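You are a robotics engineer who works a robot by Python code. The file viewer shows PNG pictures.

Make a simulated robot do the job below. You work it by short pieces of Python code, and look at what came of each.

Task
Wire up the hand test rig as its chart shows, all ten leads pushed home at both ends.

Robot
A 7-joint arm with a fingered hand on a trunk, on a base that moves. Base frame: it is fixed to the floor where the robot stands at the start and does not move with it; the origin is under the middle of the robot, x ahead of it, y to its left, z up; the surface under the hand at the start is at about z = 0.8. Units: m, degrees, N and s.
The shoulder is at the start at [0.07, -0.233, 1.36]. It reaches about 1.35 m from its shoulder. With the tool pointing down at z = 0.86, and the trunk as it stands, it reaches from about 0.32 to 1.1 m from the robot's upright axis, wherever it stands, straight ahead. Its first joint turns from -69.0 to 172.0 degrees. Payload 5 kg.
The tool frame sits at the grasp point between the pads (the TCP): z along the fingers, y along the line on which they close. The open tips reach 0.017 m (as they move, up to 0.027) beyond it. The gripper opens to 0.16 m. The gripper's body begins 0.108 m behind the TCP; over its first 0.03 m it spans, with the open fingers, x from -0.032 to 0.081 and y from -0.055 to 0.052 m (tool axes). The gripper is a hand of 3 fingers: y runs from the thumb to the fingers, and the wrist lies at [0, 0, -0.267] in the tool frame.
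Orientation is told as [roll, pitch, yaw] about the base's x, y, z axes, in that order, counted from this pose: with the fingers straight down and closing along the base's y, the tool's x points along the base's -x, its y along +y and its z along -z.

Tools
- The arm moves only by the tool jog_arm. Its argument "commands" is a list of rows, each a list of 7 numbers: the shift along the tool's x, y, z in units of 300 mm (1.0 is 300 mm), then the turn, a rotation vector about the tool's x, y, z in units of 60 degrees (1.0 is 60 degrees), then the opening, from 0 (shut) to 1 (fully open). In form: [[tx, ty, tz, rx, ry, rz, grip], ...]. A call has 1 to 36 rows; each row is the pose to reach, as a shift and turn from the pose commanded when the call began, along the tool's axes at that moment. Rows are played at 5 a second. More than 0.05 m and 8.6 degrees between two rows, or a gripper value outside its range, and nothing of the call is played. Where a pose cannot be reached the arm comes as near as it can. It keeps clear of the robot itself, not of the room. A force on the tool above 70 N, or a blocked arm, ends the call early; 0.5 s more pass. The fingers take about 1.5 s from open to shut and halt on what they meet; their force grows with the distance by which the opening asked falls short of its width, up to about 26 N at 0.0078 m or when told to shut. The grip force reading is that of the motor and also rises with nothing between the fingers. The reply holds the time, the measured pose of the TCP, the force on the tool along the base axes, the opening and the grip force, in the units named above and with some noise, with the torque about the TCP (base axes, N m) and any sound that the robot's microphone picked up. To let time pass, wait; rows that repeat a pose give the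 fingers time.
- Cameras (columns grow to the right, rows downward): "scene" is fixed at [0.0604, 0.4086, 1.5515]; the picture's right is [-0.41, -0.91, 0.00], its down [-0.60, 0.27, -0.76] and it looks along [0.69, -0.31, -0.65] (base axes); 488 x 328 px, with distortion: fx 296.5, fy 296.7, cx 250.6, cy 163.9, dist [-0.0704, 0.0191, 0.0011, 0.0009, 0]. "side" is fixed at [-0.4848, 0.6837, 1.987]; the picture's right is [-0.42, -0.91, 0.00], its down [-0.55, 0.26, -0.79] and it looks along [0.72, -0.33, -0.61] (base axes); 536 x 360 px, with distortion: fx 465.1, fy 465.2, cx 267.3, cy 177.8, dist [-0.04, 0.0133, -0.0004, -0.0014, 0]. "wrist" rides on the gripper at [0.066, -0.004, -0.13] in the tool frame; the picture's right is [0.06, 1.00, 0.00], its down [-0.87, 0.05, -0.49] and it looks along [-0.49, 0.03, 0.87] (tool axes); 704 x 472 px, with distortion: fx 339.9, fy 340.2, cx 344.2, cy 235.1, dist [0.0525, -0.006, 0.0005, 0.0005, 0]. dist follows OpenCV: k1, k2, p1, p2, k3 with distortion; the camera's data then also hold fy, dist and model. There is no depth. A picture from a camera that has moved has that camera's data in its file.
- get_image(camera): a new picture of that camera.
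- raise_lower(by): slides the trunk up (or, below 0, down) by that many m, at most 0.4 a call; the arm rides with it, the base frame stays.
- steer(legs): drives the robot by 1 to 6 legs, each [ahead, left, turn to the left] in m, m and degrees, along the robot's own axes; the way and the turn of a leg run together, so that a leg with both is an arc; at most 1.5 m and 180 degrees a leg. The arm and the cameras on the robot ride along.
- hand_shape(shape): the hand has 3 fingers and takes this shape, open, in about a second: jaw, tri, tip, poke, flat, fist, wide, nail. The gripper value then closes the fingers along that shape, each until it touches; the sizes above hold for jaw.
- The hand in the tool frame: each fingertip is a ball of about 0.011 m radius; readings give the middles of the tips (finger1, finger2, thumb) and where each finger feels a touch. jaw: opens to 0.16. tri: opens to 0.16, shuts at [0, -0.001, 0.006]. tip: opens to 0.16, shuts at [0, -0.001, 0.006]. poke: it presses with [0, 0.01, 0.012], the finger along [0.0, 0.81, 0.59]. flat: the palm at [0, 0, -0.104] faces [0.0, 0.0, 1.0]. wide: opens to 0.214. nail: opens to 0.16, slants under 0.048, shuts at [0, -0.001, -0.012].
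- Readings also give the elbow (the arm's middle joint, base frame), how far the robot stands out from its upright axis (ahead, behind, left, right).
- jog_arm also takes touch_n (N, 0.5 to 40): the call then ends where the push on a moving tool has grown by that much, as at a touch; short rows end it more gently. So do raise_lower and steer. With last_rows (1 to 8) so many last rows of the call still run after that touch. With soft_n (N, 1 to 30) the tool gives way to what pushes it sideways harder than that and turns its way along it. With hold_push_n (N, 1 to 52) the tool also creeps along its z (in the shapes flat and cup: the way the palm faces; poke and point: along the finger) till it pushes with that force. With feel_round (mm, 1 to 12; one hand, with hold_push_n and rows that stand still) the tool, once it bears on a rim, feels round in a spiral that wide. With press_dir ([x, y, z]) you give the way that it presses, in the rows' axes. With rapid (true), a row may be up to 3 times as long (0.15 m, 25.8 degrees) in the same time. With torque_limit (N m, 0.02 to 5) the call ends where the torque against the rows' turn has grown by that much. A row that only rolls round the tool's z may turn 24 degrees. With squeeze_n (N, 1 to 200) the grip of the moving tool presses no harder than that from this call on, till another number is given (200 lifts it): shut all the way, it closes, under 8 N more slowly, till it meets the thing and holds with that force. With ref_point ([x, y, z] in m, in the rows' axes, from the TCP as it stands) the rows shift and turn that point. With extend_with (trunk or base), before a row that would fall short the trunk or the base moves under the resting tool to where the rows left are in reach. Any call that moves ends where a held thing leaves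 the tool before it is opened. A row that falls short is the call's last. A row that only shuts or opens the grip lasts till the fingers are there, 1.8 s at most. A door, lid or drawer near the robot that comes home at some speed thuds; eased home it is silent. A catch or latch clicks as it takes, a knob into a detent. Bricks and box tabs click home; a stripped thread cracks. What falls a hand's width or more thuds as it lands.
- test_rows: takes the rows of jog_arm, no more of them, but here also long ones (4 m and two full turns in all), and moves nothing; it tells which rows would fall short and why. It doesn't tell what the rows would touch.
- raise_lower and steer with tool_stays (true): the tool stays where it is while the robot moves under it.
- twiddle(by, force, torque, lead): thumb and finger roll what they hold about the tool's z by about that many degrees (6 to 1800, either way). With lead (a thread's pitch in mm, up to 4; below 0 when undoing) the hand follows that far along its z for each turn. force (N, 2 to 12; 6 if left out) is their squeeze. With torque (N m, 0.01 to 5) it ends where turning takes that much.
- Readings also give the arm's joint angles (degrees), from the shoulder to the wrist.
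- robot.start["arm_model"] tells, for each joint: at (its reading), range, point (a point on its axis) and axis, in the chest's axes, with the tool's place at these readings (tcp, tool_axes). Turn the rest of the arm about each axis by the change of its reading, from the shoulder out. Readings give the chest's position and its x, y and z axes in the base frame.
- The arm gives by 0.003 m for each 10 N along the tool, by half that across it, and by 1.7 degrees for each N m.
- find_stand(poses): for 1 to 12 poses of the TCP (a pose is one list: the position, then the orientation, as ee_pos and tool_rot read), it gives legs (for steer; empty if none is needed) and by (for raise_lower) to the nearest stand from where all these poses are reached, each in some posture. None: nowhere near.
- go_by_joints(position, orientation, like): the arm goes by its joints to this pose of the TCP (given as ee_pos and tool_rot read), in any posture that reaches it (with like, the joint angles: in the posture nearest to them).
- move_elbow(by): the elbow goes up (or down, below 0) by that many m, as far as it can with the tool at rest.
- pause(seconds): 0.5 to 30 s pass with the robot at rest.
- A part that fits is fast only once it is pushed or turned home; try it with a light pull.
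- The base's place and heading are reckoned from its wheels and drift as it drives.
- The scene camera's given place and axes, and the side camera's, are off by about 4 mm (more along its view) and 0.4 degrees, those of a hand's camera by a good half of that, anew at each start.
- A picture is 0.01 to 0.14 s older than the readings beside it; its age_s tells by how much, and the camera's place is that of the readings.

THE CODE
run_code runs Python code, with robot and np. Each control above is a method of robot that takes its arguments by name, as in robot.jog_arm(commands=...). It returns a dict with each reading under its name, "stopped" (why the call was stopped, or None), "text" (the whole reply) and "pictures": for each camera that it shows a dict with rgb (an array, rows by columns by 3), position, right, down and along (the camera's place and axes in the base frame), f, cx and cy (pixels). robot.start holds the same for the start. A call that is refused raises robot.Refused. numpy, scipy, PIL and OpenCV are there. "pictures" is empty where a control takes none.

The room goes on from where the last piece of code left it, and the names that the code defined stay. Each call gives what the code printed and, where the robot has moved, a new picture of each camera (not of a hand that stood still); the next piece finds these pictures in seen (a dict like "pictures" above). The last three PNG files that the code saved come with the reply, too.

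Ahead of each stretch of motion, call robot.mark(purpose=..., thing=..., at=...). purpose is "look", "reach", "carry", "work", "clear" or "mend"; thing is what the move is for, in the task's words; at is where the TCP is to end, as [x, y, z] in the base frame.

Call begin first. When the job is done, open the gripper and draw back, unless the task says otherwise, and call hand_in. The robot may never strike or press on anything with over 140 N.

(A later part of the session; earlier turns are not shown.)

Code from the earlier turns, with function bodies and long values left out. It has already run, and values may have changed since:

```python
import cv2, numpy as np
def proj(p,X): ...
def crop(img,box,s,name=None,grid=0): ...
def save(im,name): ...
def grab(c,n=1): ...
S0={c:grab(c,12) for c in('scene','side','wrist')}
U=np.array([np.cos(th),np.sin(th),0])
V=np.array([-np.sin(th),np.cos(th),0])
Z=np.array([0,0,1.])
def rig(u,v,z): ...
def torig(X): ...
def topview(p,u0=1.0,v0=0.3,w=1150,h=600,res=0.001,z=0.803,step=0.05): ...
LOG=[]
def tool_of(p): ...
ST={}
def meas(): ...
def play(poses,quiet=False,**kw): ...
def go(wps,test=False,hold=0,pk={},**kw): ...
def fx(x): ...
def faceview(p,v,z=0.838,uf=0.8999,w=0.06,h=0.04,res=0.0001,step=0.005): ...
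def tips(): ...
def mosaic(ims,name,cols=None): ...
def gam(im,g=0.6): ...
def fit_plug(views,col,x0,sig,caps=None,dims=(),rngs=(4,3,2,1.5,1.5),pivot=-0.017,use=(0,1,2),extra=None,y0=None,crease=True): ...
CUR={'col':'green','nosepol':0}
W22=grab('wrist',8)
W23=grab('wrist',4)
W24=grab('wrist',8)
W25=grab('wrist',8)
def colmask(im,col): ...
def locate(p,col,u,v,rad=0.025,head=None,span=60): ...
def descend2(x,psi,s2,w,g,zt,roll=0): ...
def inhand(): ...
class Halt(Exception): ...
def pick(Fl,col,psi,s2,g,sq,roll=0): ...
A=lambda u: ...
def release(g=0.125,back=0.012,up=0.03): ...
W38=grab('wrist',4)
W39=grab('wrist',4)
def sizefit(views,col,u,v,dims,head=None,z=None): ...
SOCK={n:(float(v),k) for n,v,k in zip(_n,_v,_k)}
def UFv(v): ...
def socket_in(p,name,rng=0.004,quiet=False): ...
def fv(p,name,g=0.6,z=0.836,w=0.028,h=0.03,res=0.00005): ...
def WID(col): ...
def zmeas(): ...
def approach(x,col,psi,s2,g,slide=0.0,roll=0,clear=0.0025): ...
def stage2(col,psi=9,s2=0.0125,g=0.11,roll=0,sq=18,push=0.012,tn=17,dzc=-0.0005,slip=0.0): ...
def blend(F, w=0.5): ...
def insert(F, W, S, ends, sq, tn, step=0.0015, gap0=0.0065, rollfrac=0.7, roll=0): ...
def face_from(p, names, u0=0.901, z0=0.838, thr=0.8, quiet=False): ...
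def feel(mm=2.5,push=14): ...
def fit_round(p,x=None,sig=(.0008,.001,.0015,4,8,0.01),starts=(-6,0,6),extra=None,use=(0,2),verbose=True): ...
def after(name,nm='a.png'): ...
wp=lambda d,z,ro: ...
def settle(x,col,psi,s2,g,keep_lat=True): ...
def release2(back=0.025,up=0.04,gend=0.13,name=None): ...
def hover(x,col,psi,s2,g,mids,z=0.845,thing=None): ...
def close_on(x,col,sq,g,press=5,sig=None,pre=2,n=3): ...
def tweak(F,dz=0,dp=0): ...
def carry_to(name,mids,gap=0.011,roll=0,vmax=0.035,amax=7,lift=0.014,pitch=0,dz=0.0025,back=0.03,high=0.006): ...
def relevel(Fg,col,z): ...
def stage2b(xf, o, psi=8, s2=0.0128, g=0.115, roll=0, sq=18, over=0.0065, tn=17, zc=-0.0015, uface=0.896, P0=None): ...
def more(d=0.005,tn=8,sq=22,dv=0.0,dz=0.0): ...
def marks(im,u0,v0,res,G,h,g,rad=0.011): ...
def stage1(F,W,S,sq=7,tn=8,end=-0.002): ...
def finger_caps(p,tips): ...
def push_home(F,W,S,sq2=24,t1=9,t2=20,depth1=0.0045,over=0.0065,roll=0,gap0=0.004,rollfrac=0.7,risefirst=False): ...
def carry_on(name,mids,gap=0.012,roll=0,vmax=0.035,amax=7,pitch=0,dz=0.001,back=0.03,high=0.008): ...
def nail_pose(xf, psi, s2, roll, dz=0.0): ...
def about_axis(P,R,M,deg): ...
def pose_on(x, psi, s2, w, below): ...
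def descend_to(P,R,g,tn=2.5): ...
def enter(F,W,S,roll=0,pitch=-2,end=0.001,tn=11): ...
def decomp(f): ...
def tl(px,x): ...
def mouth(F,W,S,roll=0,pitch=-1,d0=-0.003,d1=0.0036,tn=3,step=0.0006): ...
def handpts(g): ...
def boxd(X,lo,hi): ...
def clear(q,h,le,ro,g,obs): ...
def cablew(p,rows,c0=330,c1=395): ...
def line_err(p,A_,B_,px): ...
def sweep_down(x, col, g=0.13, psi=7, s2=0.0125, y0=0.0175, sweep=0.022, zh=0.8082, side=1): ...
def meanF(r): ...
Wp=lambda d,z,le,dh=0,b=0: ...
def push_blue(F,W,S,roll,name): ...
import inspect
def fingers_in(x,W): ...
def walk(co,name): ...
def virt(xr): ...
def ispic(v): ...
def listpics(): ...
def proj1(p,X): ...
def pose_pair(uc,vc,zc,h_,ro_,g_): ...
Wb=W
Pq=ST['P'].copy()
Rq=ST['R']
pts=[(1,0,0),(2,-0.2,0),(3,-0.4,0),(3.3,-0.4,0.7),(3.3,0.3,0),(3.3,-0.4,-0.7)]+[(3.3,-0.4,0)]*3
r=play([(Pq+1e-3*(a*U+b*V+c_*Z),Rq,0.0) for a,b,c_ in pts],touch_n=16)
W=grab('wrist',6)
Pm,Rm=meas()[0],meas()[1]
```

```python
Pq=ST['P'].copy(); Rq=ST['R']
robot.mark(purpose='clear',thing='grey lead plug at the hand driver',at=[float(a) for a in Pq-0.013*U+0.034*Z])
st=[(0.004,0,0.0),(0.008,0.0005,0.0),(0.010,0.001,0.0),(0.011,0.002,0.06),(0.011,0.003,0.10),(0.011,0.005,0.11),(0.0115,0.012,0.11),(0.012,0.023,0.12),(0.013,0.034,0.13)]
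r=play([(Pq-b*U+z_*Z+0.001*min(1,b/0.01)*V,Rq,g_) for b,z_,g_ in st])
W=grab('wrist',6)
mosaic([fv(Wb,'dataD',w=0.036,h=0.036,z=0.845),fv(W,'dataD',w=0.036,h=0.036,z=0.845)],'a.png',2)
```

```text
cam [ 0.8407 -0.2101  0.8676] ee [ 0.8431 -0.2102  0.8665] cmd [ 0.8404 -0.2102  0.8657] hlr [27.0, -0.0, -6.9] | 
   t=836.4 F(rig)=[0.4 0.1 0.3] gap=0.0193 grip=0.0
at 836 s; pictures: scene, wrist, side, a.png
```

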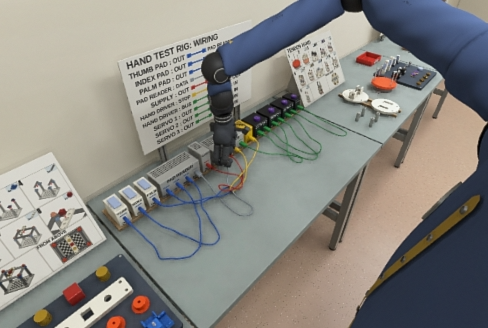

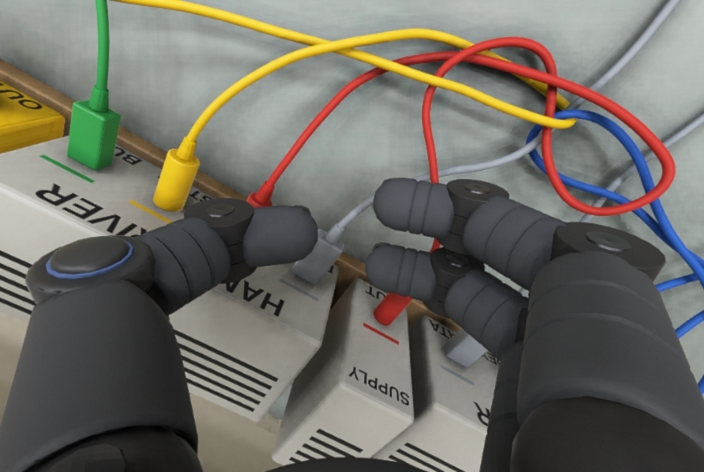

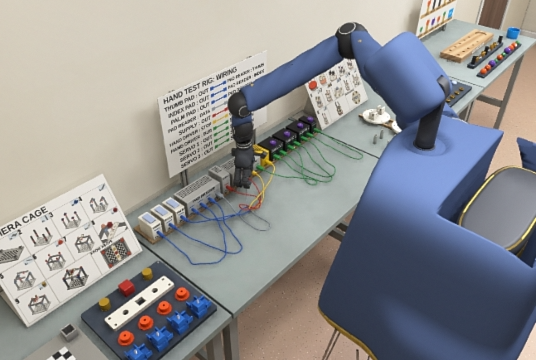

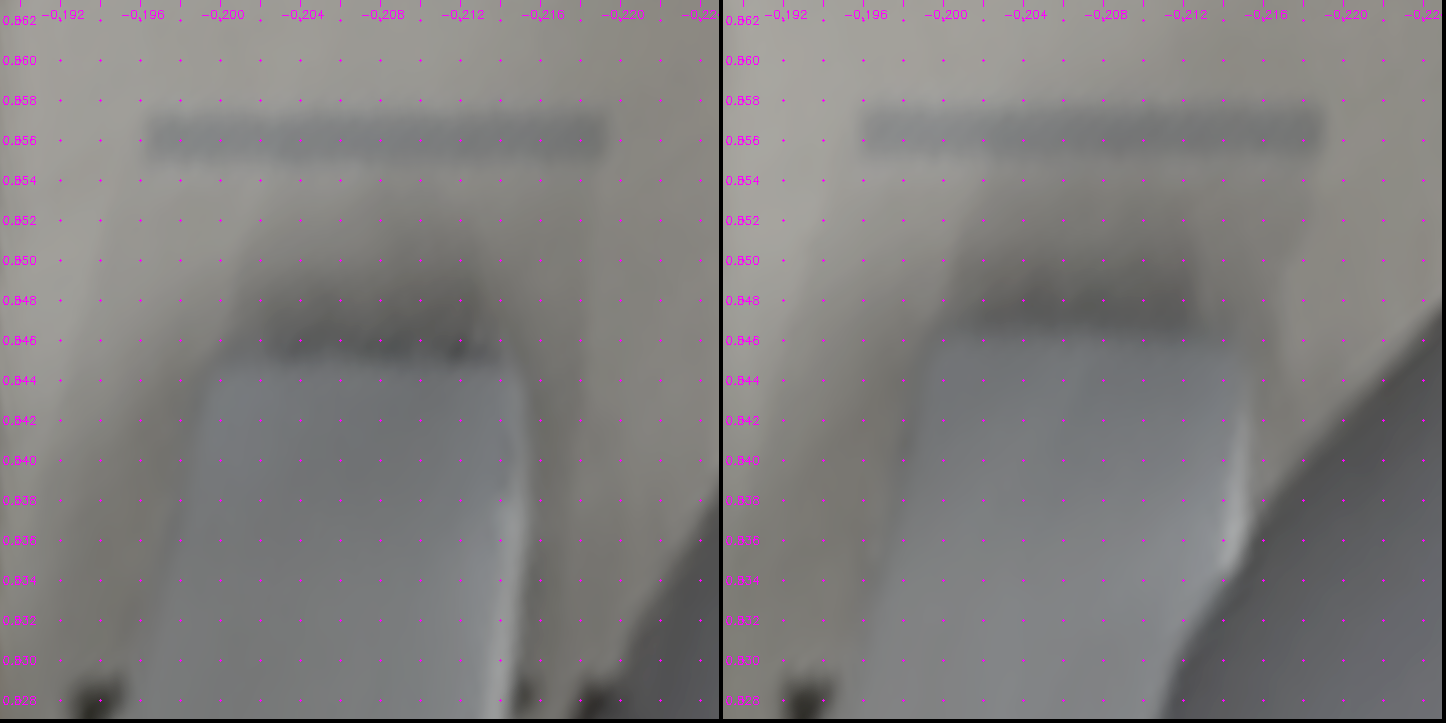

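```python
Wc=W
robot.mark(purpose='clear',thing='hand test rig',at=[float(a) for a in rig(0.75,-0.605,0.99)])
r=go([[0.825,-0.225,0.905,24,0,-5,0.3],[0.785,-0.38,0.97,8,0,0,0.9],[0.75,-0.605,0.99,0,0,0,1.0]],pk=dict(vmax=0.035,amax=7,ease=(1,3)))
W4g=grab('wrist',12)
names=['S2in','S2out','S1in','S1out','S3in','S3out','S4in']
for nm in names:
    CUR['col']='green'; v_=SOCK[nm][0]
    try:
        Fk=fit_plug([W4g],'green',np.array([UFv(v_),v_,0.842,0,0,0]),[.004,.003,.0003,1,1,0.01],caps=[finger_caps(W4g,tips())],rngs=(5,4,3,2,2),use=(0,2))
        print(nm,fx(Fk['x']),'gap mm %.1f'%((UFv(v_)-Fk['x'][0])*1e3),'score %.2f'%Fk['score'],Fk['n'])
    except Exception as e: print(nm,'ERR',e)
save(gam(crop(W4g['rgb'],(140,200,540,400),3.5),0.6),'a.png')
ims=[fv(W4g,nm,w=0.03,h=0.03,z=0.845) for nm in names[2:]]+[fv(Wc,'dataR',w=0.03,h=0.03,z=0.845)]
mosaic([gam(np.array(im_)[::2,::2].copy(),0.7) for im_ in ims],'b.png',3)
```

```text
cam [ 0.7486 -0.6034  0.9919] ee [ 0.7507 -0.604   0.992 ] cmd [ 0.75  -0.605  0.99 ] hlr [-0.3, -0.0, -0.2] | 
   t=840.3 F(rig)=[0.5 0.3 0. ] gap=0.1598 grip=0.0 
S2in [0.8953, -0.4435, 0.8421, 0.0, 0.4, -0.0] gap mm 0.7 score 0.88 68
S2out [0.8955, -0.4845, 0.8421, -0.2, 0.4, -0.0] gap mm 0.5 score 0.90 67
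S1in [0.8968, -0.5374, 0.8421, 0.3, 0.3, -0.0] gap mm -0.7 score 0.82 64
S1out [0.8959, -0.5797, 0.8421, 0.8, 0.3, -0.0] gap mm 0.3 score 0.79 64
S3in [0.8971, -0.6327, 0.8421, -0.1, 0.3, 0.0] gap mm -0.8 score 0.89 64
S3out [0.8971, -0.6739, 0.8421, -0.1, 0.3, -0.0] gap mm -0.8 score 0.89 65
S4in [0.8959, -0.7273, 0.8421, 1.1, 0.2, -0.0] gap mm 0.6 score 0.81 67
at 840 s; pictures: scene, wrist, side, a.png, b.png
```

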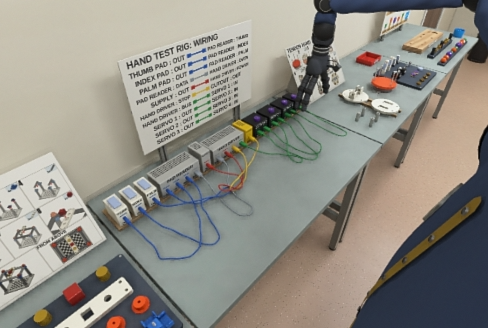

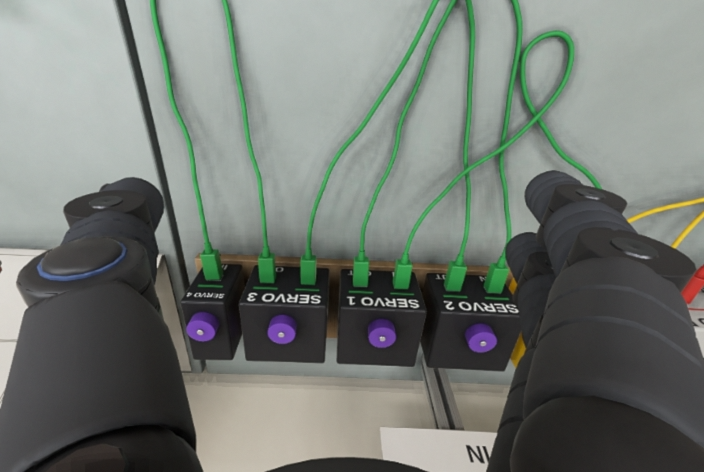

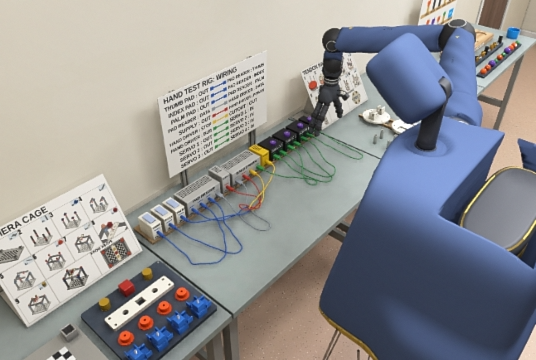

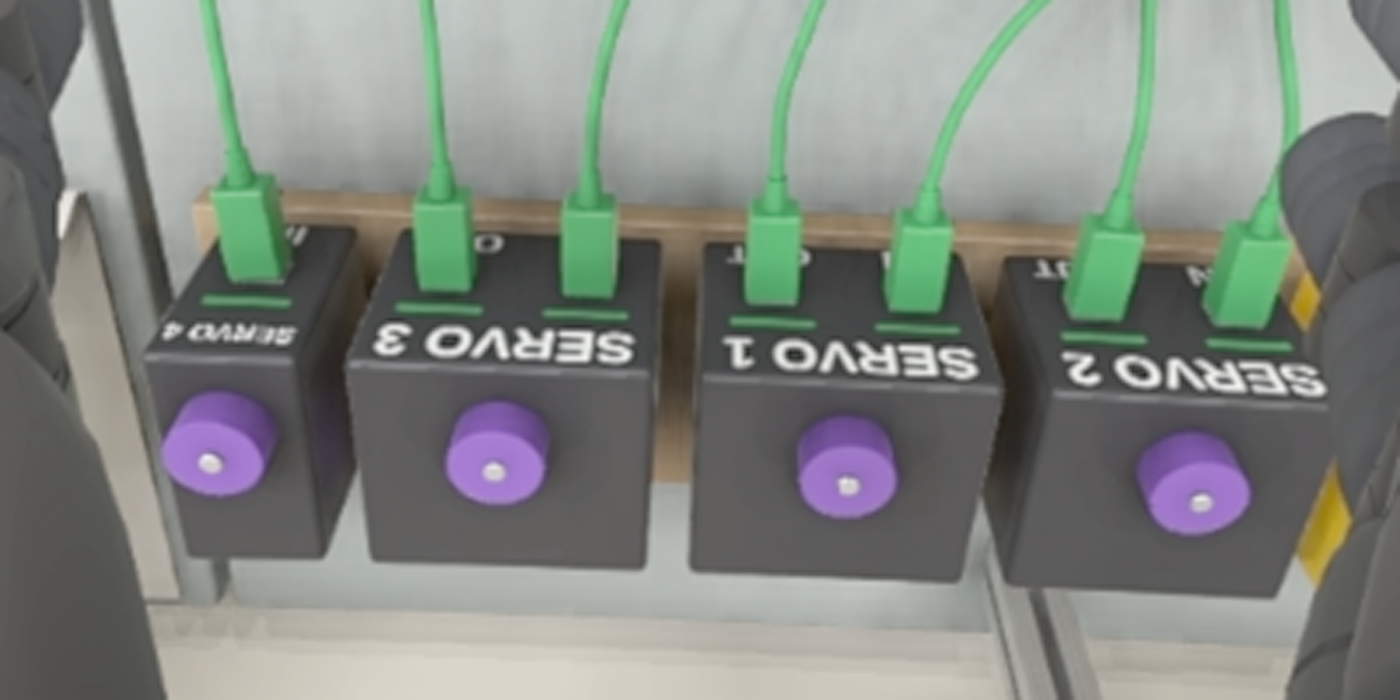

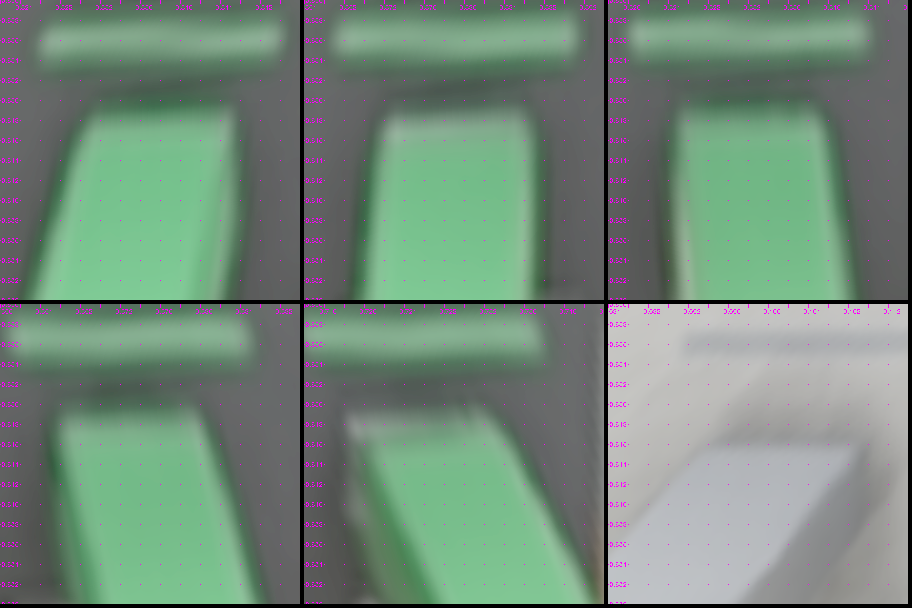

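```python
from scipy.ndimage import gaussian_filter1d
def prof(p,nm,half=0.004):
    im=np.array(fv(p,nm,w=0.03,h=0.03,z=0.845)).astype(float); return im
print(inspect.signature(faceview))
def gapmeas(p,nm,col):
    v_=SOCK[nm][0]; zs=np.arange(0.835,0.8605,0.00005); vs=np.arange(-0.016,0.0161,0.0002)+v_
    Zg,Vg=np.meshgrid(zs,vs,indexing='ij'); X=np.stack([rig(UFv(v_),b,a) for a,b in zip(Zg[::10,::10].ravel()[:1],Vg[::10,::10].ravel()[:1])])
    X=rig(UFv(v_),0,0)[None,None,:]+Vg[...,None]*V+Zg[...,None]*Z
    q=proj(p,X.reshape(-1,3)).reshape(len(zs),len(vs),2).astype(np.float32)
    im=cv2.remap(p['rgb'].astype(np.float32),q[...,0],q[...,1],cv2.INTER_CUBIC)
    return zs,vs,im
ims=[]
for pk_,nm in [(W4g,n_) for n_ in names]+[(W25,'S4in')]:
    zs,vs,im=gapmeas(pk_,nm,'green'); gch=im[...,1]-0.5*(im[...,0]+im[...,2]); lum=im[...,1]
    srow=np.where(zs>0.852)[0]; zi=srow[lum[srow][:,50:110].mean(1).argmax()]
    w_=np.clip(lum[zi]-0.5*(lum[zi].max()+lum[zi].min()),0,None)>0; vc=vs[w_].mean()
    sel=np.abs(vs-vc)<0.0035; pr=lum[:,sel].mean(1); ws=np.clip(pr[srow]-0.5*(pr[srow].max()+pr[srow].min()),0,None); zst=(zs[srow]*ws).sum()/ws.sum()
    lo=np.where((zs>0.842)&(zs<zst-0.004))[0]; g1=np.gradient(gaussian_filter1d(pr,3)); g2=np.gradient(gaussian_filter1d(gch[:,sel].mean(1),3))
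    rch=im[:,sel,0].mean(1); cam=torig(np.array(pk_['position'])); sl=(cam[2]-0.848)/(UFv(vc)-cam[0])
    print(nm,'stripe %.4f'%zst,'lum edge %.1f'%((zst-zs[lo[g1[lo].argmin()]])*1e3),'green edge %.1f'%((zst-zs[lo[g2[lo].argmin()]])*1e3),'red bump %.0f'%(rch[lo].max()-rch[lo[:20]].mean()),'slope %.2f'%sl)
    ims.append(gam(cv2.resize(np.clip(im[::-1,::-1],0,255).astype(np.uint8),(320,255)),0.6))
mosaic(ims,'a.png',4)
```

```text
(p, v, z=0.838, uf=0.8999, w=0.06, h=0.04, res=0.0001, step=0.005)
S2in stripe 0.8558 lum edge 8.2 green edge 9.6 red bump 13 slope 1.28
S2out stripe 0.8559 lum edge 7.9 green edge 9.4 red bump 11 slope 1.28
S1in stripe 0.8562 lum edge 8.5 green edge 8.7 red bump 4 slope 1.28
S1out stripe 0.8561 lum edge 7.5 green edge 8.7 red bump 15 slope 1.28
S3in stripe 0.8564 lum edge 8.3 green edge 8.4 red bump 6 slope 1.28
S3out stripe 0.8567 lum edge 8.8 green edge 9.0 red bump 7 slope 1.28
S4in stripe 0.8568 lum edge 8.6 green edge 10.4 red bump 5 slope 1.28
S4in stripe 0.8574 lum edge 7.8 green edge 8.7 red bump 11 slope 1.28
at 840 s; pictures: a.png
```

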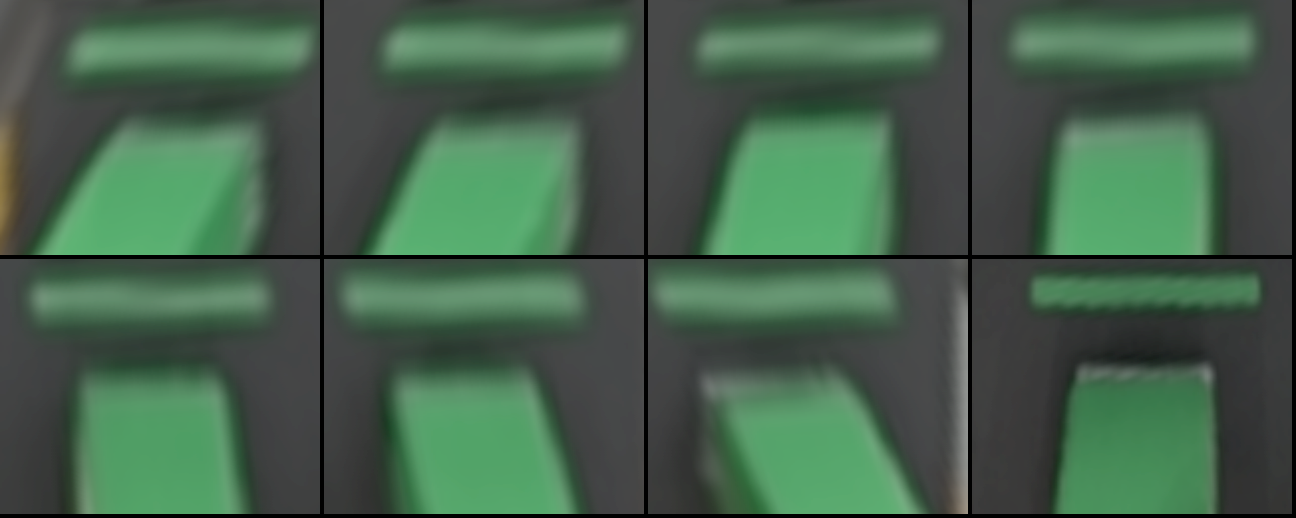

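```python
ims=[]
for nm_,pk_,so_ in (('W22',W22,'S4in'),('W23',W23,'S4in'),('W24',W24,'S4in'),('W25',W25,'S4in'),('W38',W38,'S3out'),('W39',W39,'S3out'),('Wb',Wb,'bus'),('Wb',Wb,'stop')):
    zs,vs,im=gapmeas(pk_,so_,'green'); cam=torig(np.array(pk_['position']))
    print(nm_,so_,'tool',torig(tool_of(pk_)[0]).round(4),'slope %.2f'%((cam[2]-0.848)/(0.896-cam[0])))
    ims.append(gam(cv2.resize(np.clip(im[::-1,::-1],0,255).astype(np.uint8),(352,510)),0.6))
mosaic(ims,'a.png',4)
for i_,e_ in enumerate(LOG):
    q_=torig(np.array(e_[0]))
    if abs(q_[1]+0.729)<0.02 and q_[0]>0.83: print(i_,q_.round(4),e_[1])
```

```text
W22 S4in tool [ 0.866  -0.73    0.8265] slope 1.15
W23 S4in tool [ 0.8693 -0.7297  0.8252] slope 1.18
W24 S4in tool [ 0.8776 -0.7303  0.824 ] slope 1.29
W25 S4in tool [ 0.8609 -0.7258  0.8464] slope 1.29
W38 S3out tool [ 0.8759 -0.6766  0.8427] slope 1.50
W39 S3out tool [ 0.8635 -0.6747  0.8735] slope 1.60
Wb bus tool [ 0.8401 -0.2123  0.8639] slope 1.22
Wb stop tool [ 0.8401 -0.2123  0.8639] slope 1.22
0 [ 0.8579 -0.7282  0.8309] [-2.0, 0.7, 33.1]
1 [ 0.8672 -0.729   0.8304] [-0.7, 1.6, 33.2]
2 [ 0.8668 -0.7295  0.8279] [-0.5, 1.7, 33.1]
3 [ 0.8627 -0.7292  0.8313] [0.9, 11.3, 30.2]
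4 [ 0.8643 -0.7294  0.8306] [2.0, 10.9, 31.0]
5 [ 0.87   -0.7283  0.8353] [2.0, 10.8, 31.0]
6 [ 0.8724 -0.7315  0.8368] [2.0, 10.8, 35.2]
7 [ 0.8673 -0.7285  0.8268] [0.1, 0.0, 33.6]
8 [ 0.8711 -0.7303  0.8234] [0.1, 0.0, 33.6]
9 [ 0.8792 -0.7296  0.8243] [0.0, 0.0, 33.4]
10 [ 0.8614 -0.7248  0.845 ] [0.0, -0.1, 31.5]
at 840 s; pictures: a.png
```

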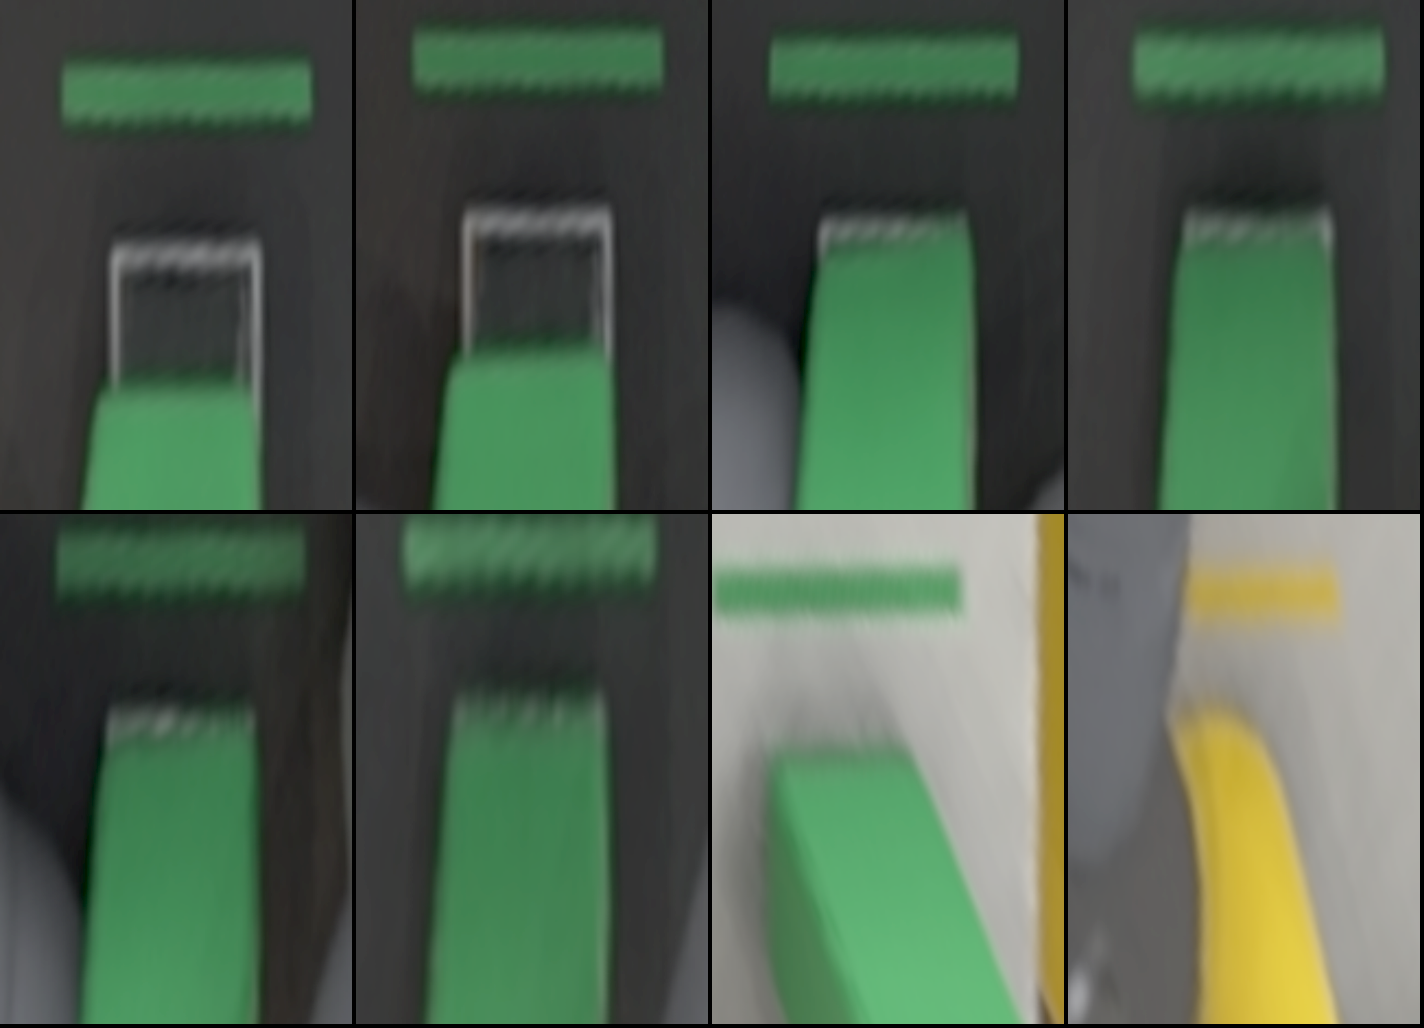

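```python
Sc=grab('scene',20); Sd=grab('side',12)
save(topview(Sc,0.97,0.25,1500,700,0.0007,0.81,0.1),'a.png')
mosaic([crop(S0['scene']['rgb'],(0,0,488,328),1.5),crop(Sc['rgb'],(0,0,488,328),1.5),crop(S0['side']['rgb'],(0,0,536,360),1.365),crop(Sd['rgb'],(0,0,536,360),1.365)],'b.png',2)
save(crop(Sc['rgb'],(235,85,355,175),11),'c.png')
```

```text
at 840 s; pictures: a.png, b.png, c.png
```

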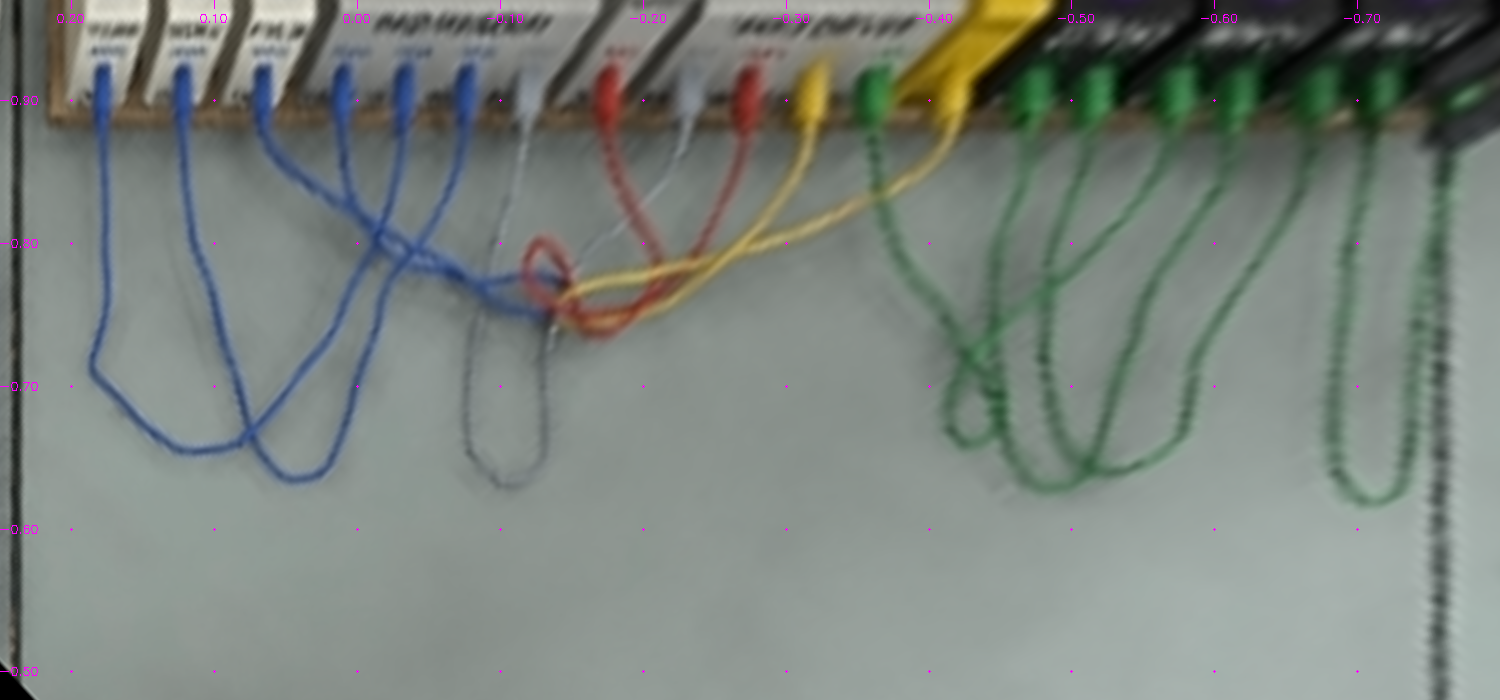

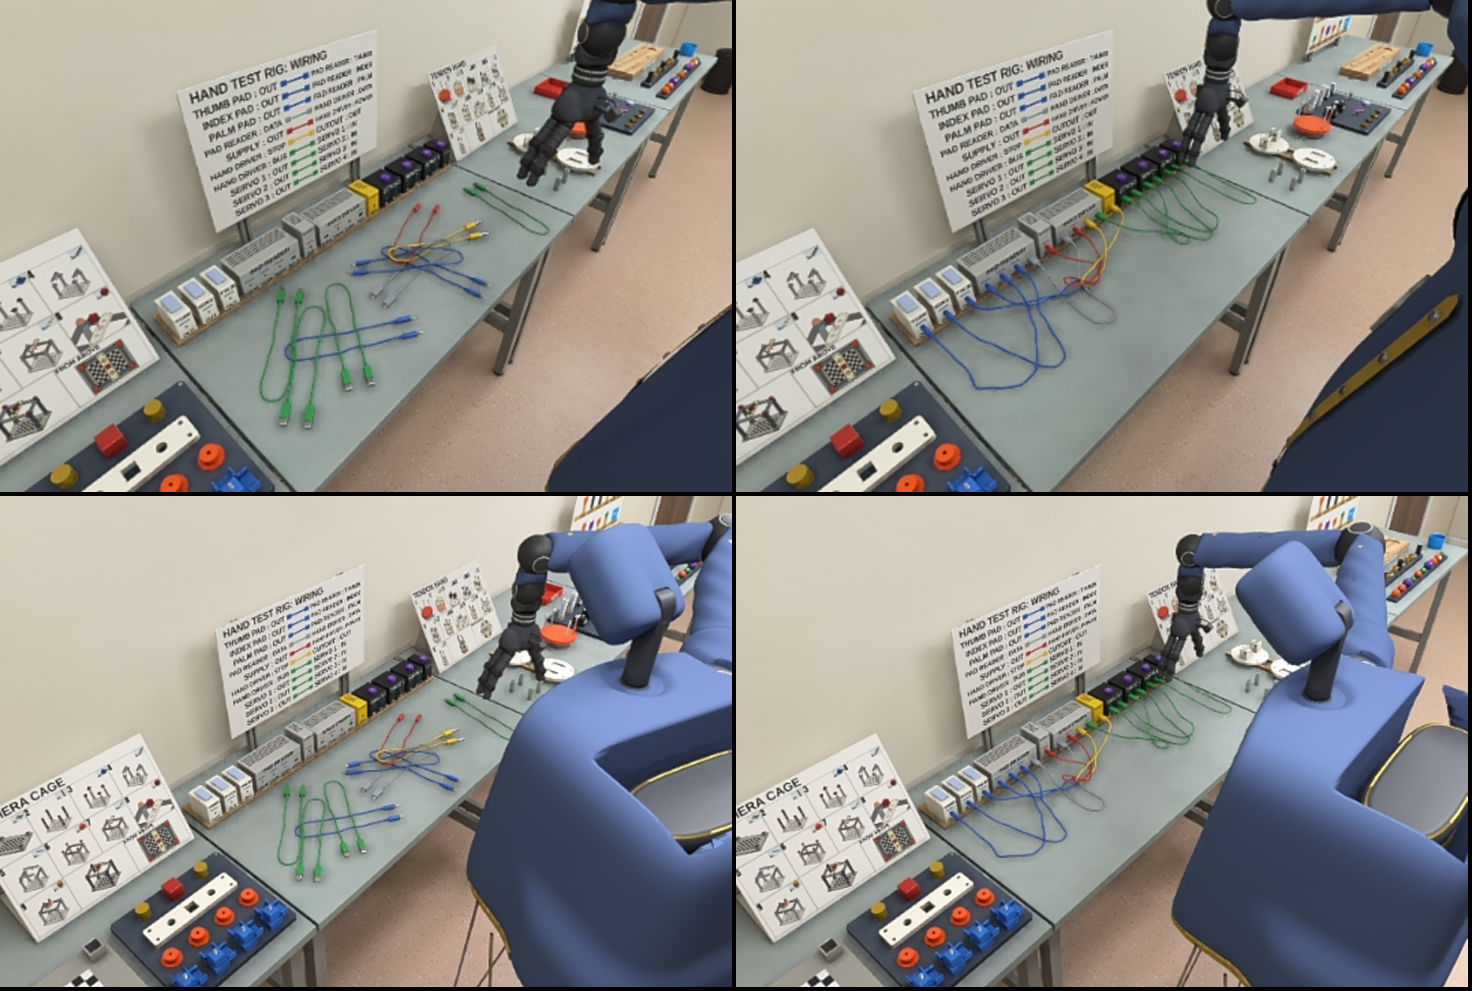

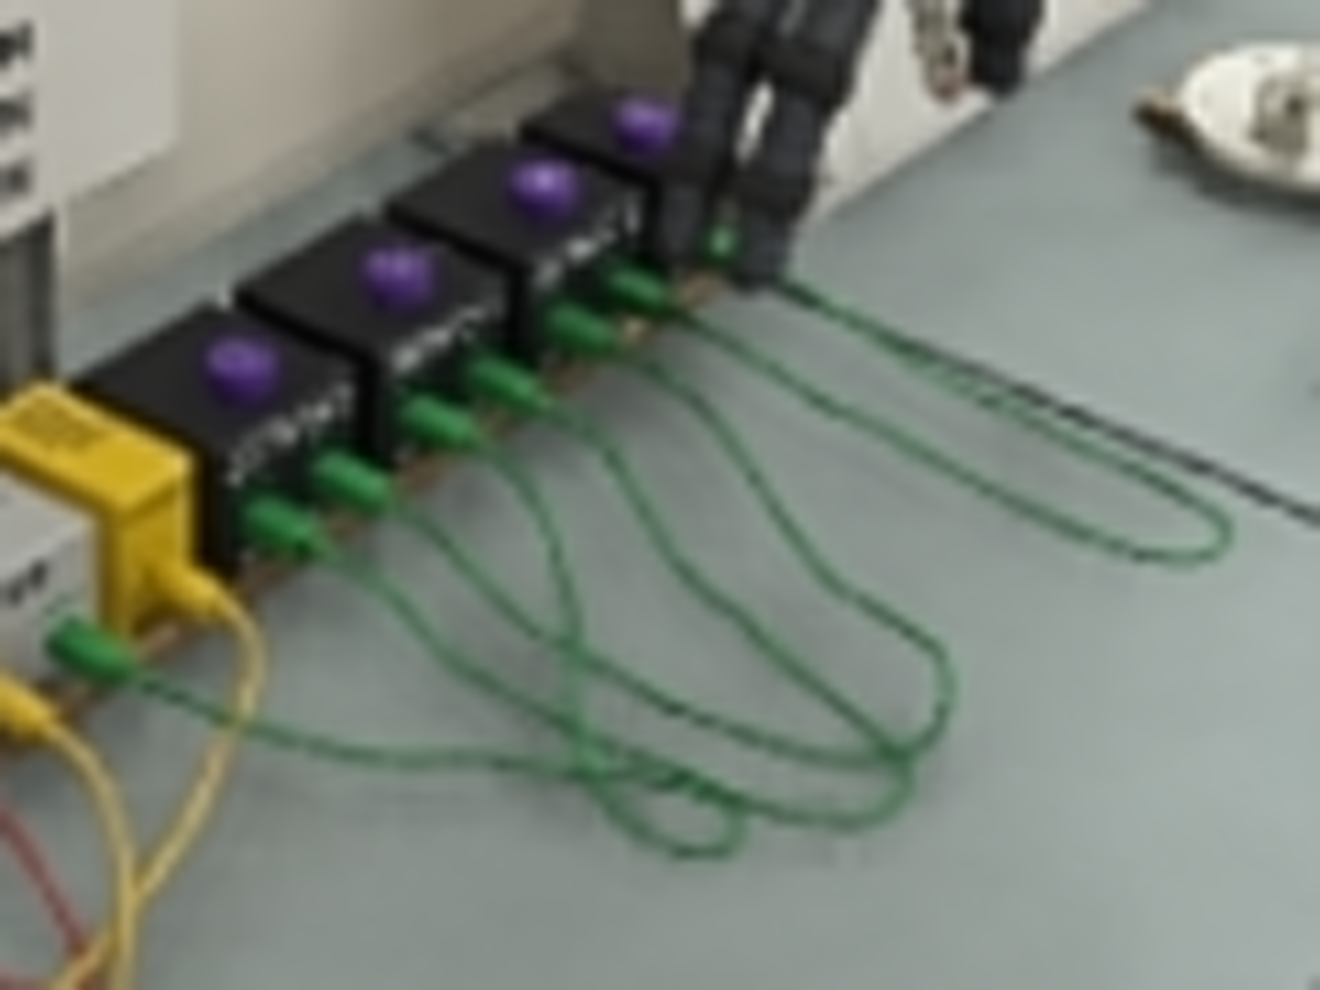

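Request:
hand_in()

```text
Handed in.
```

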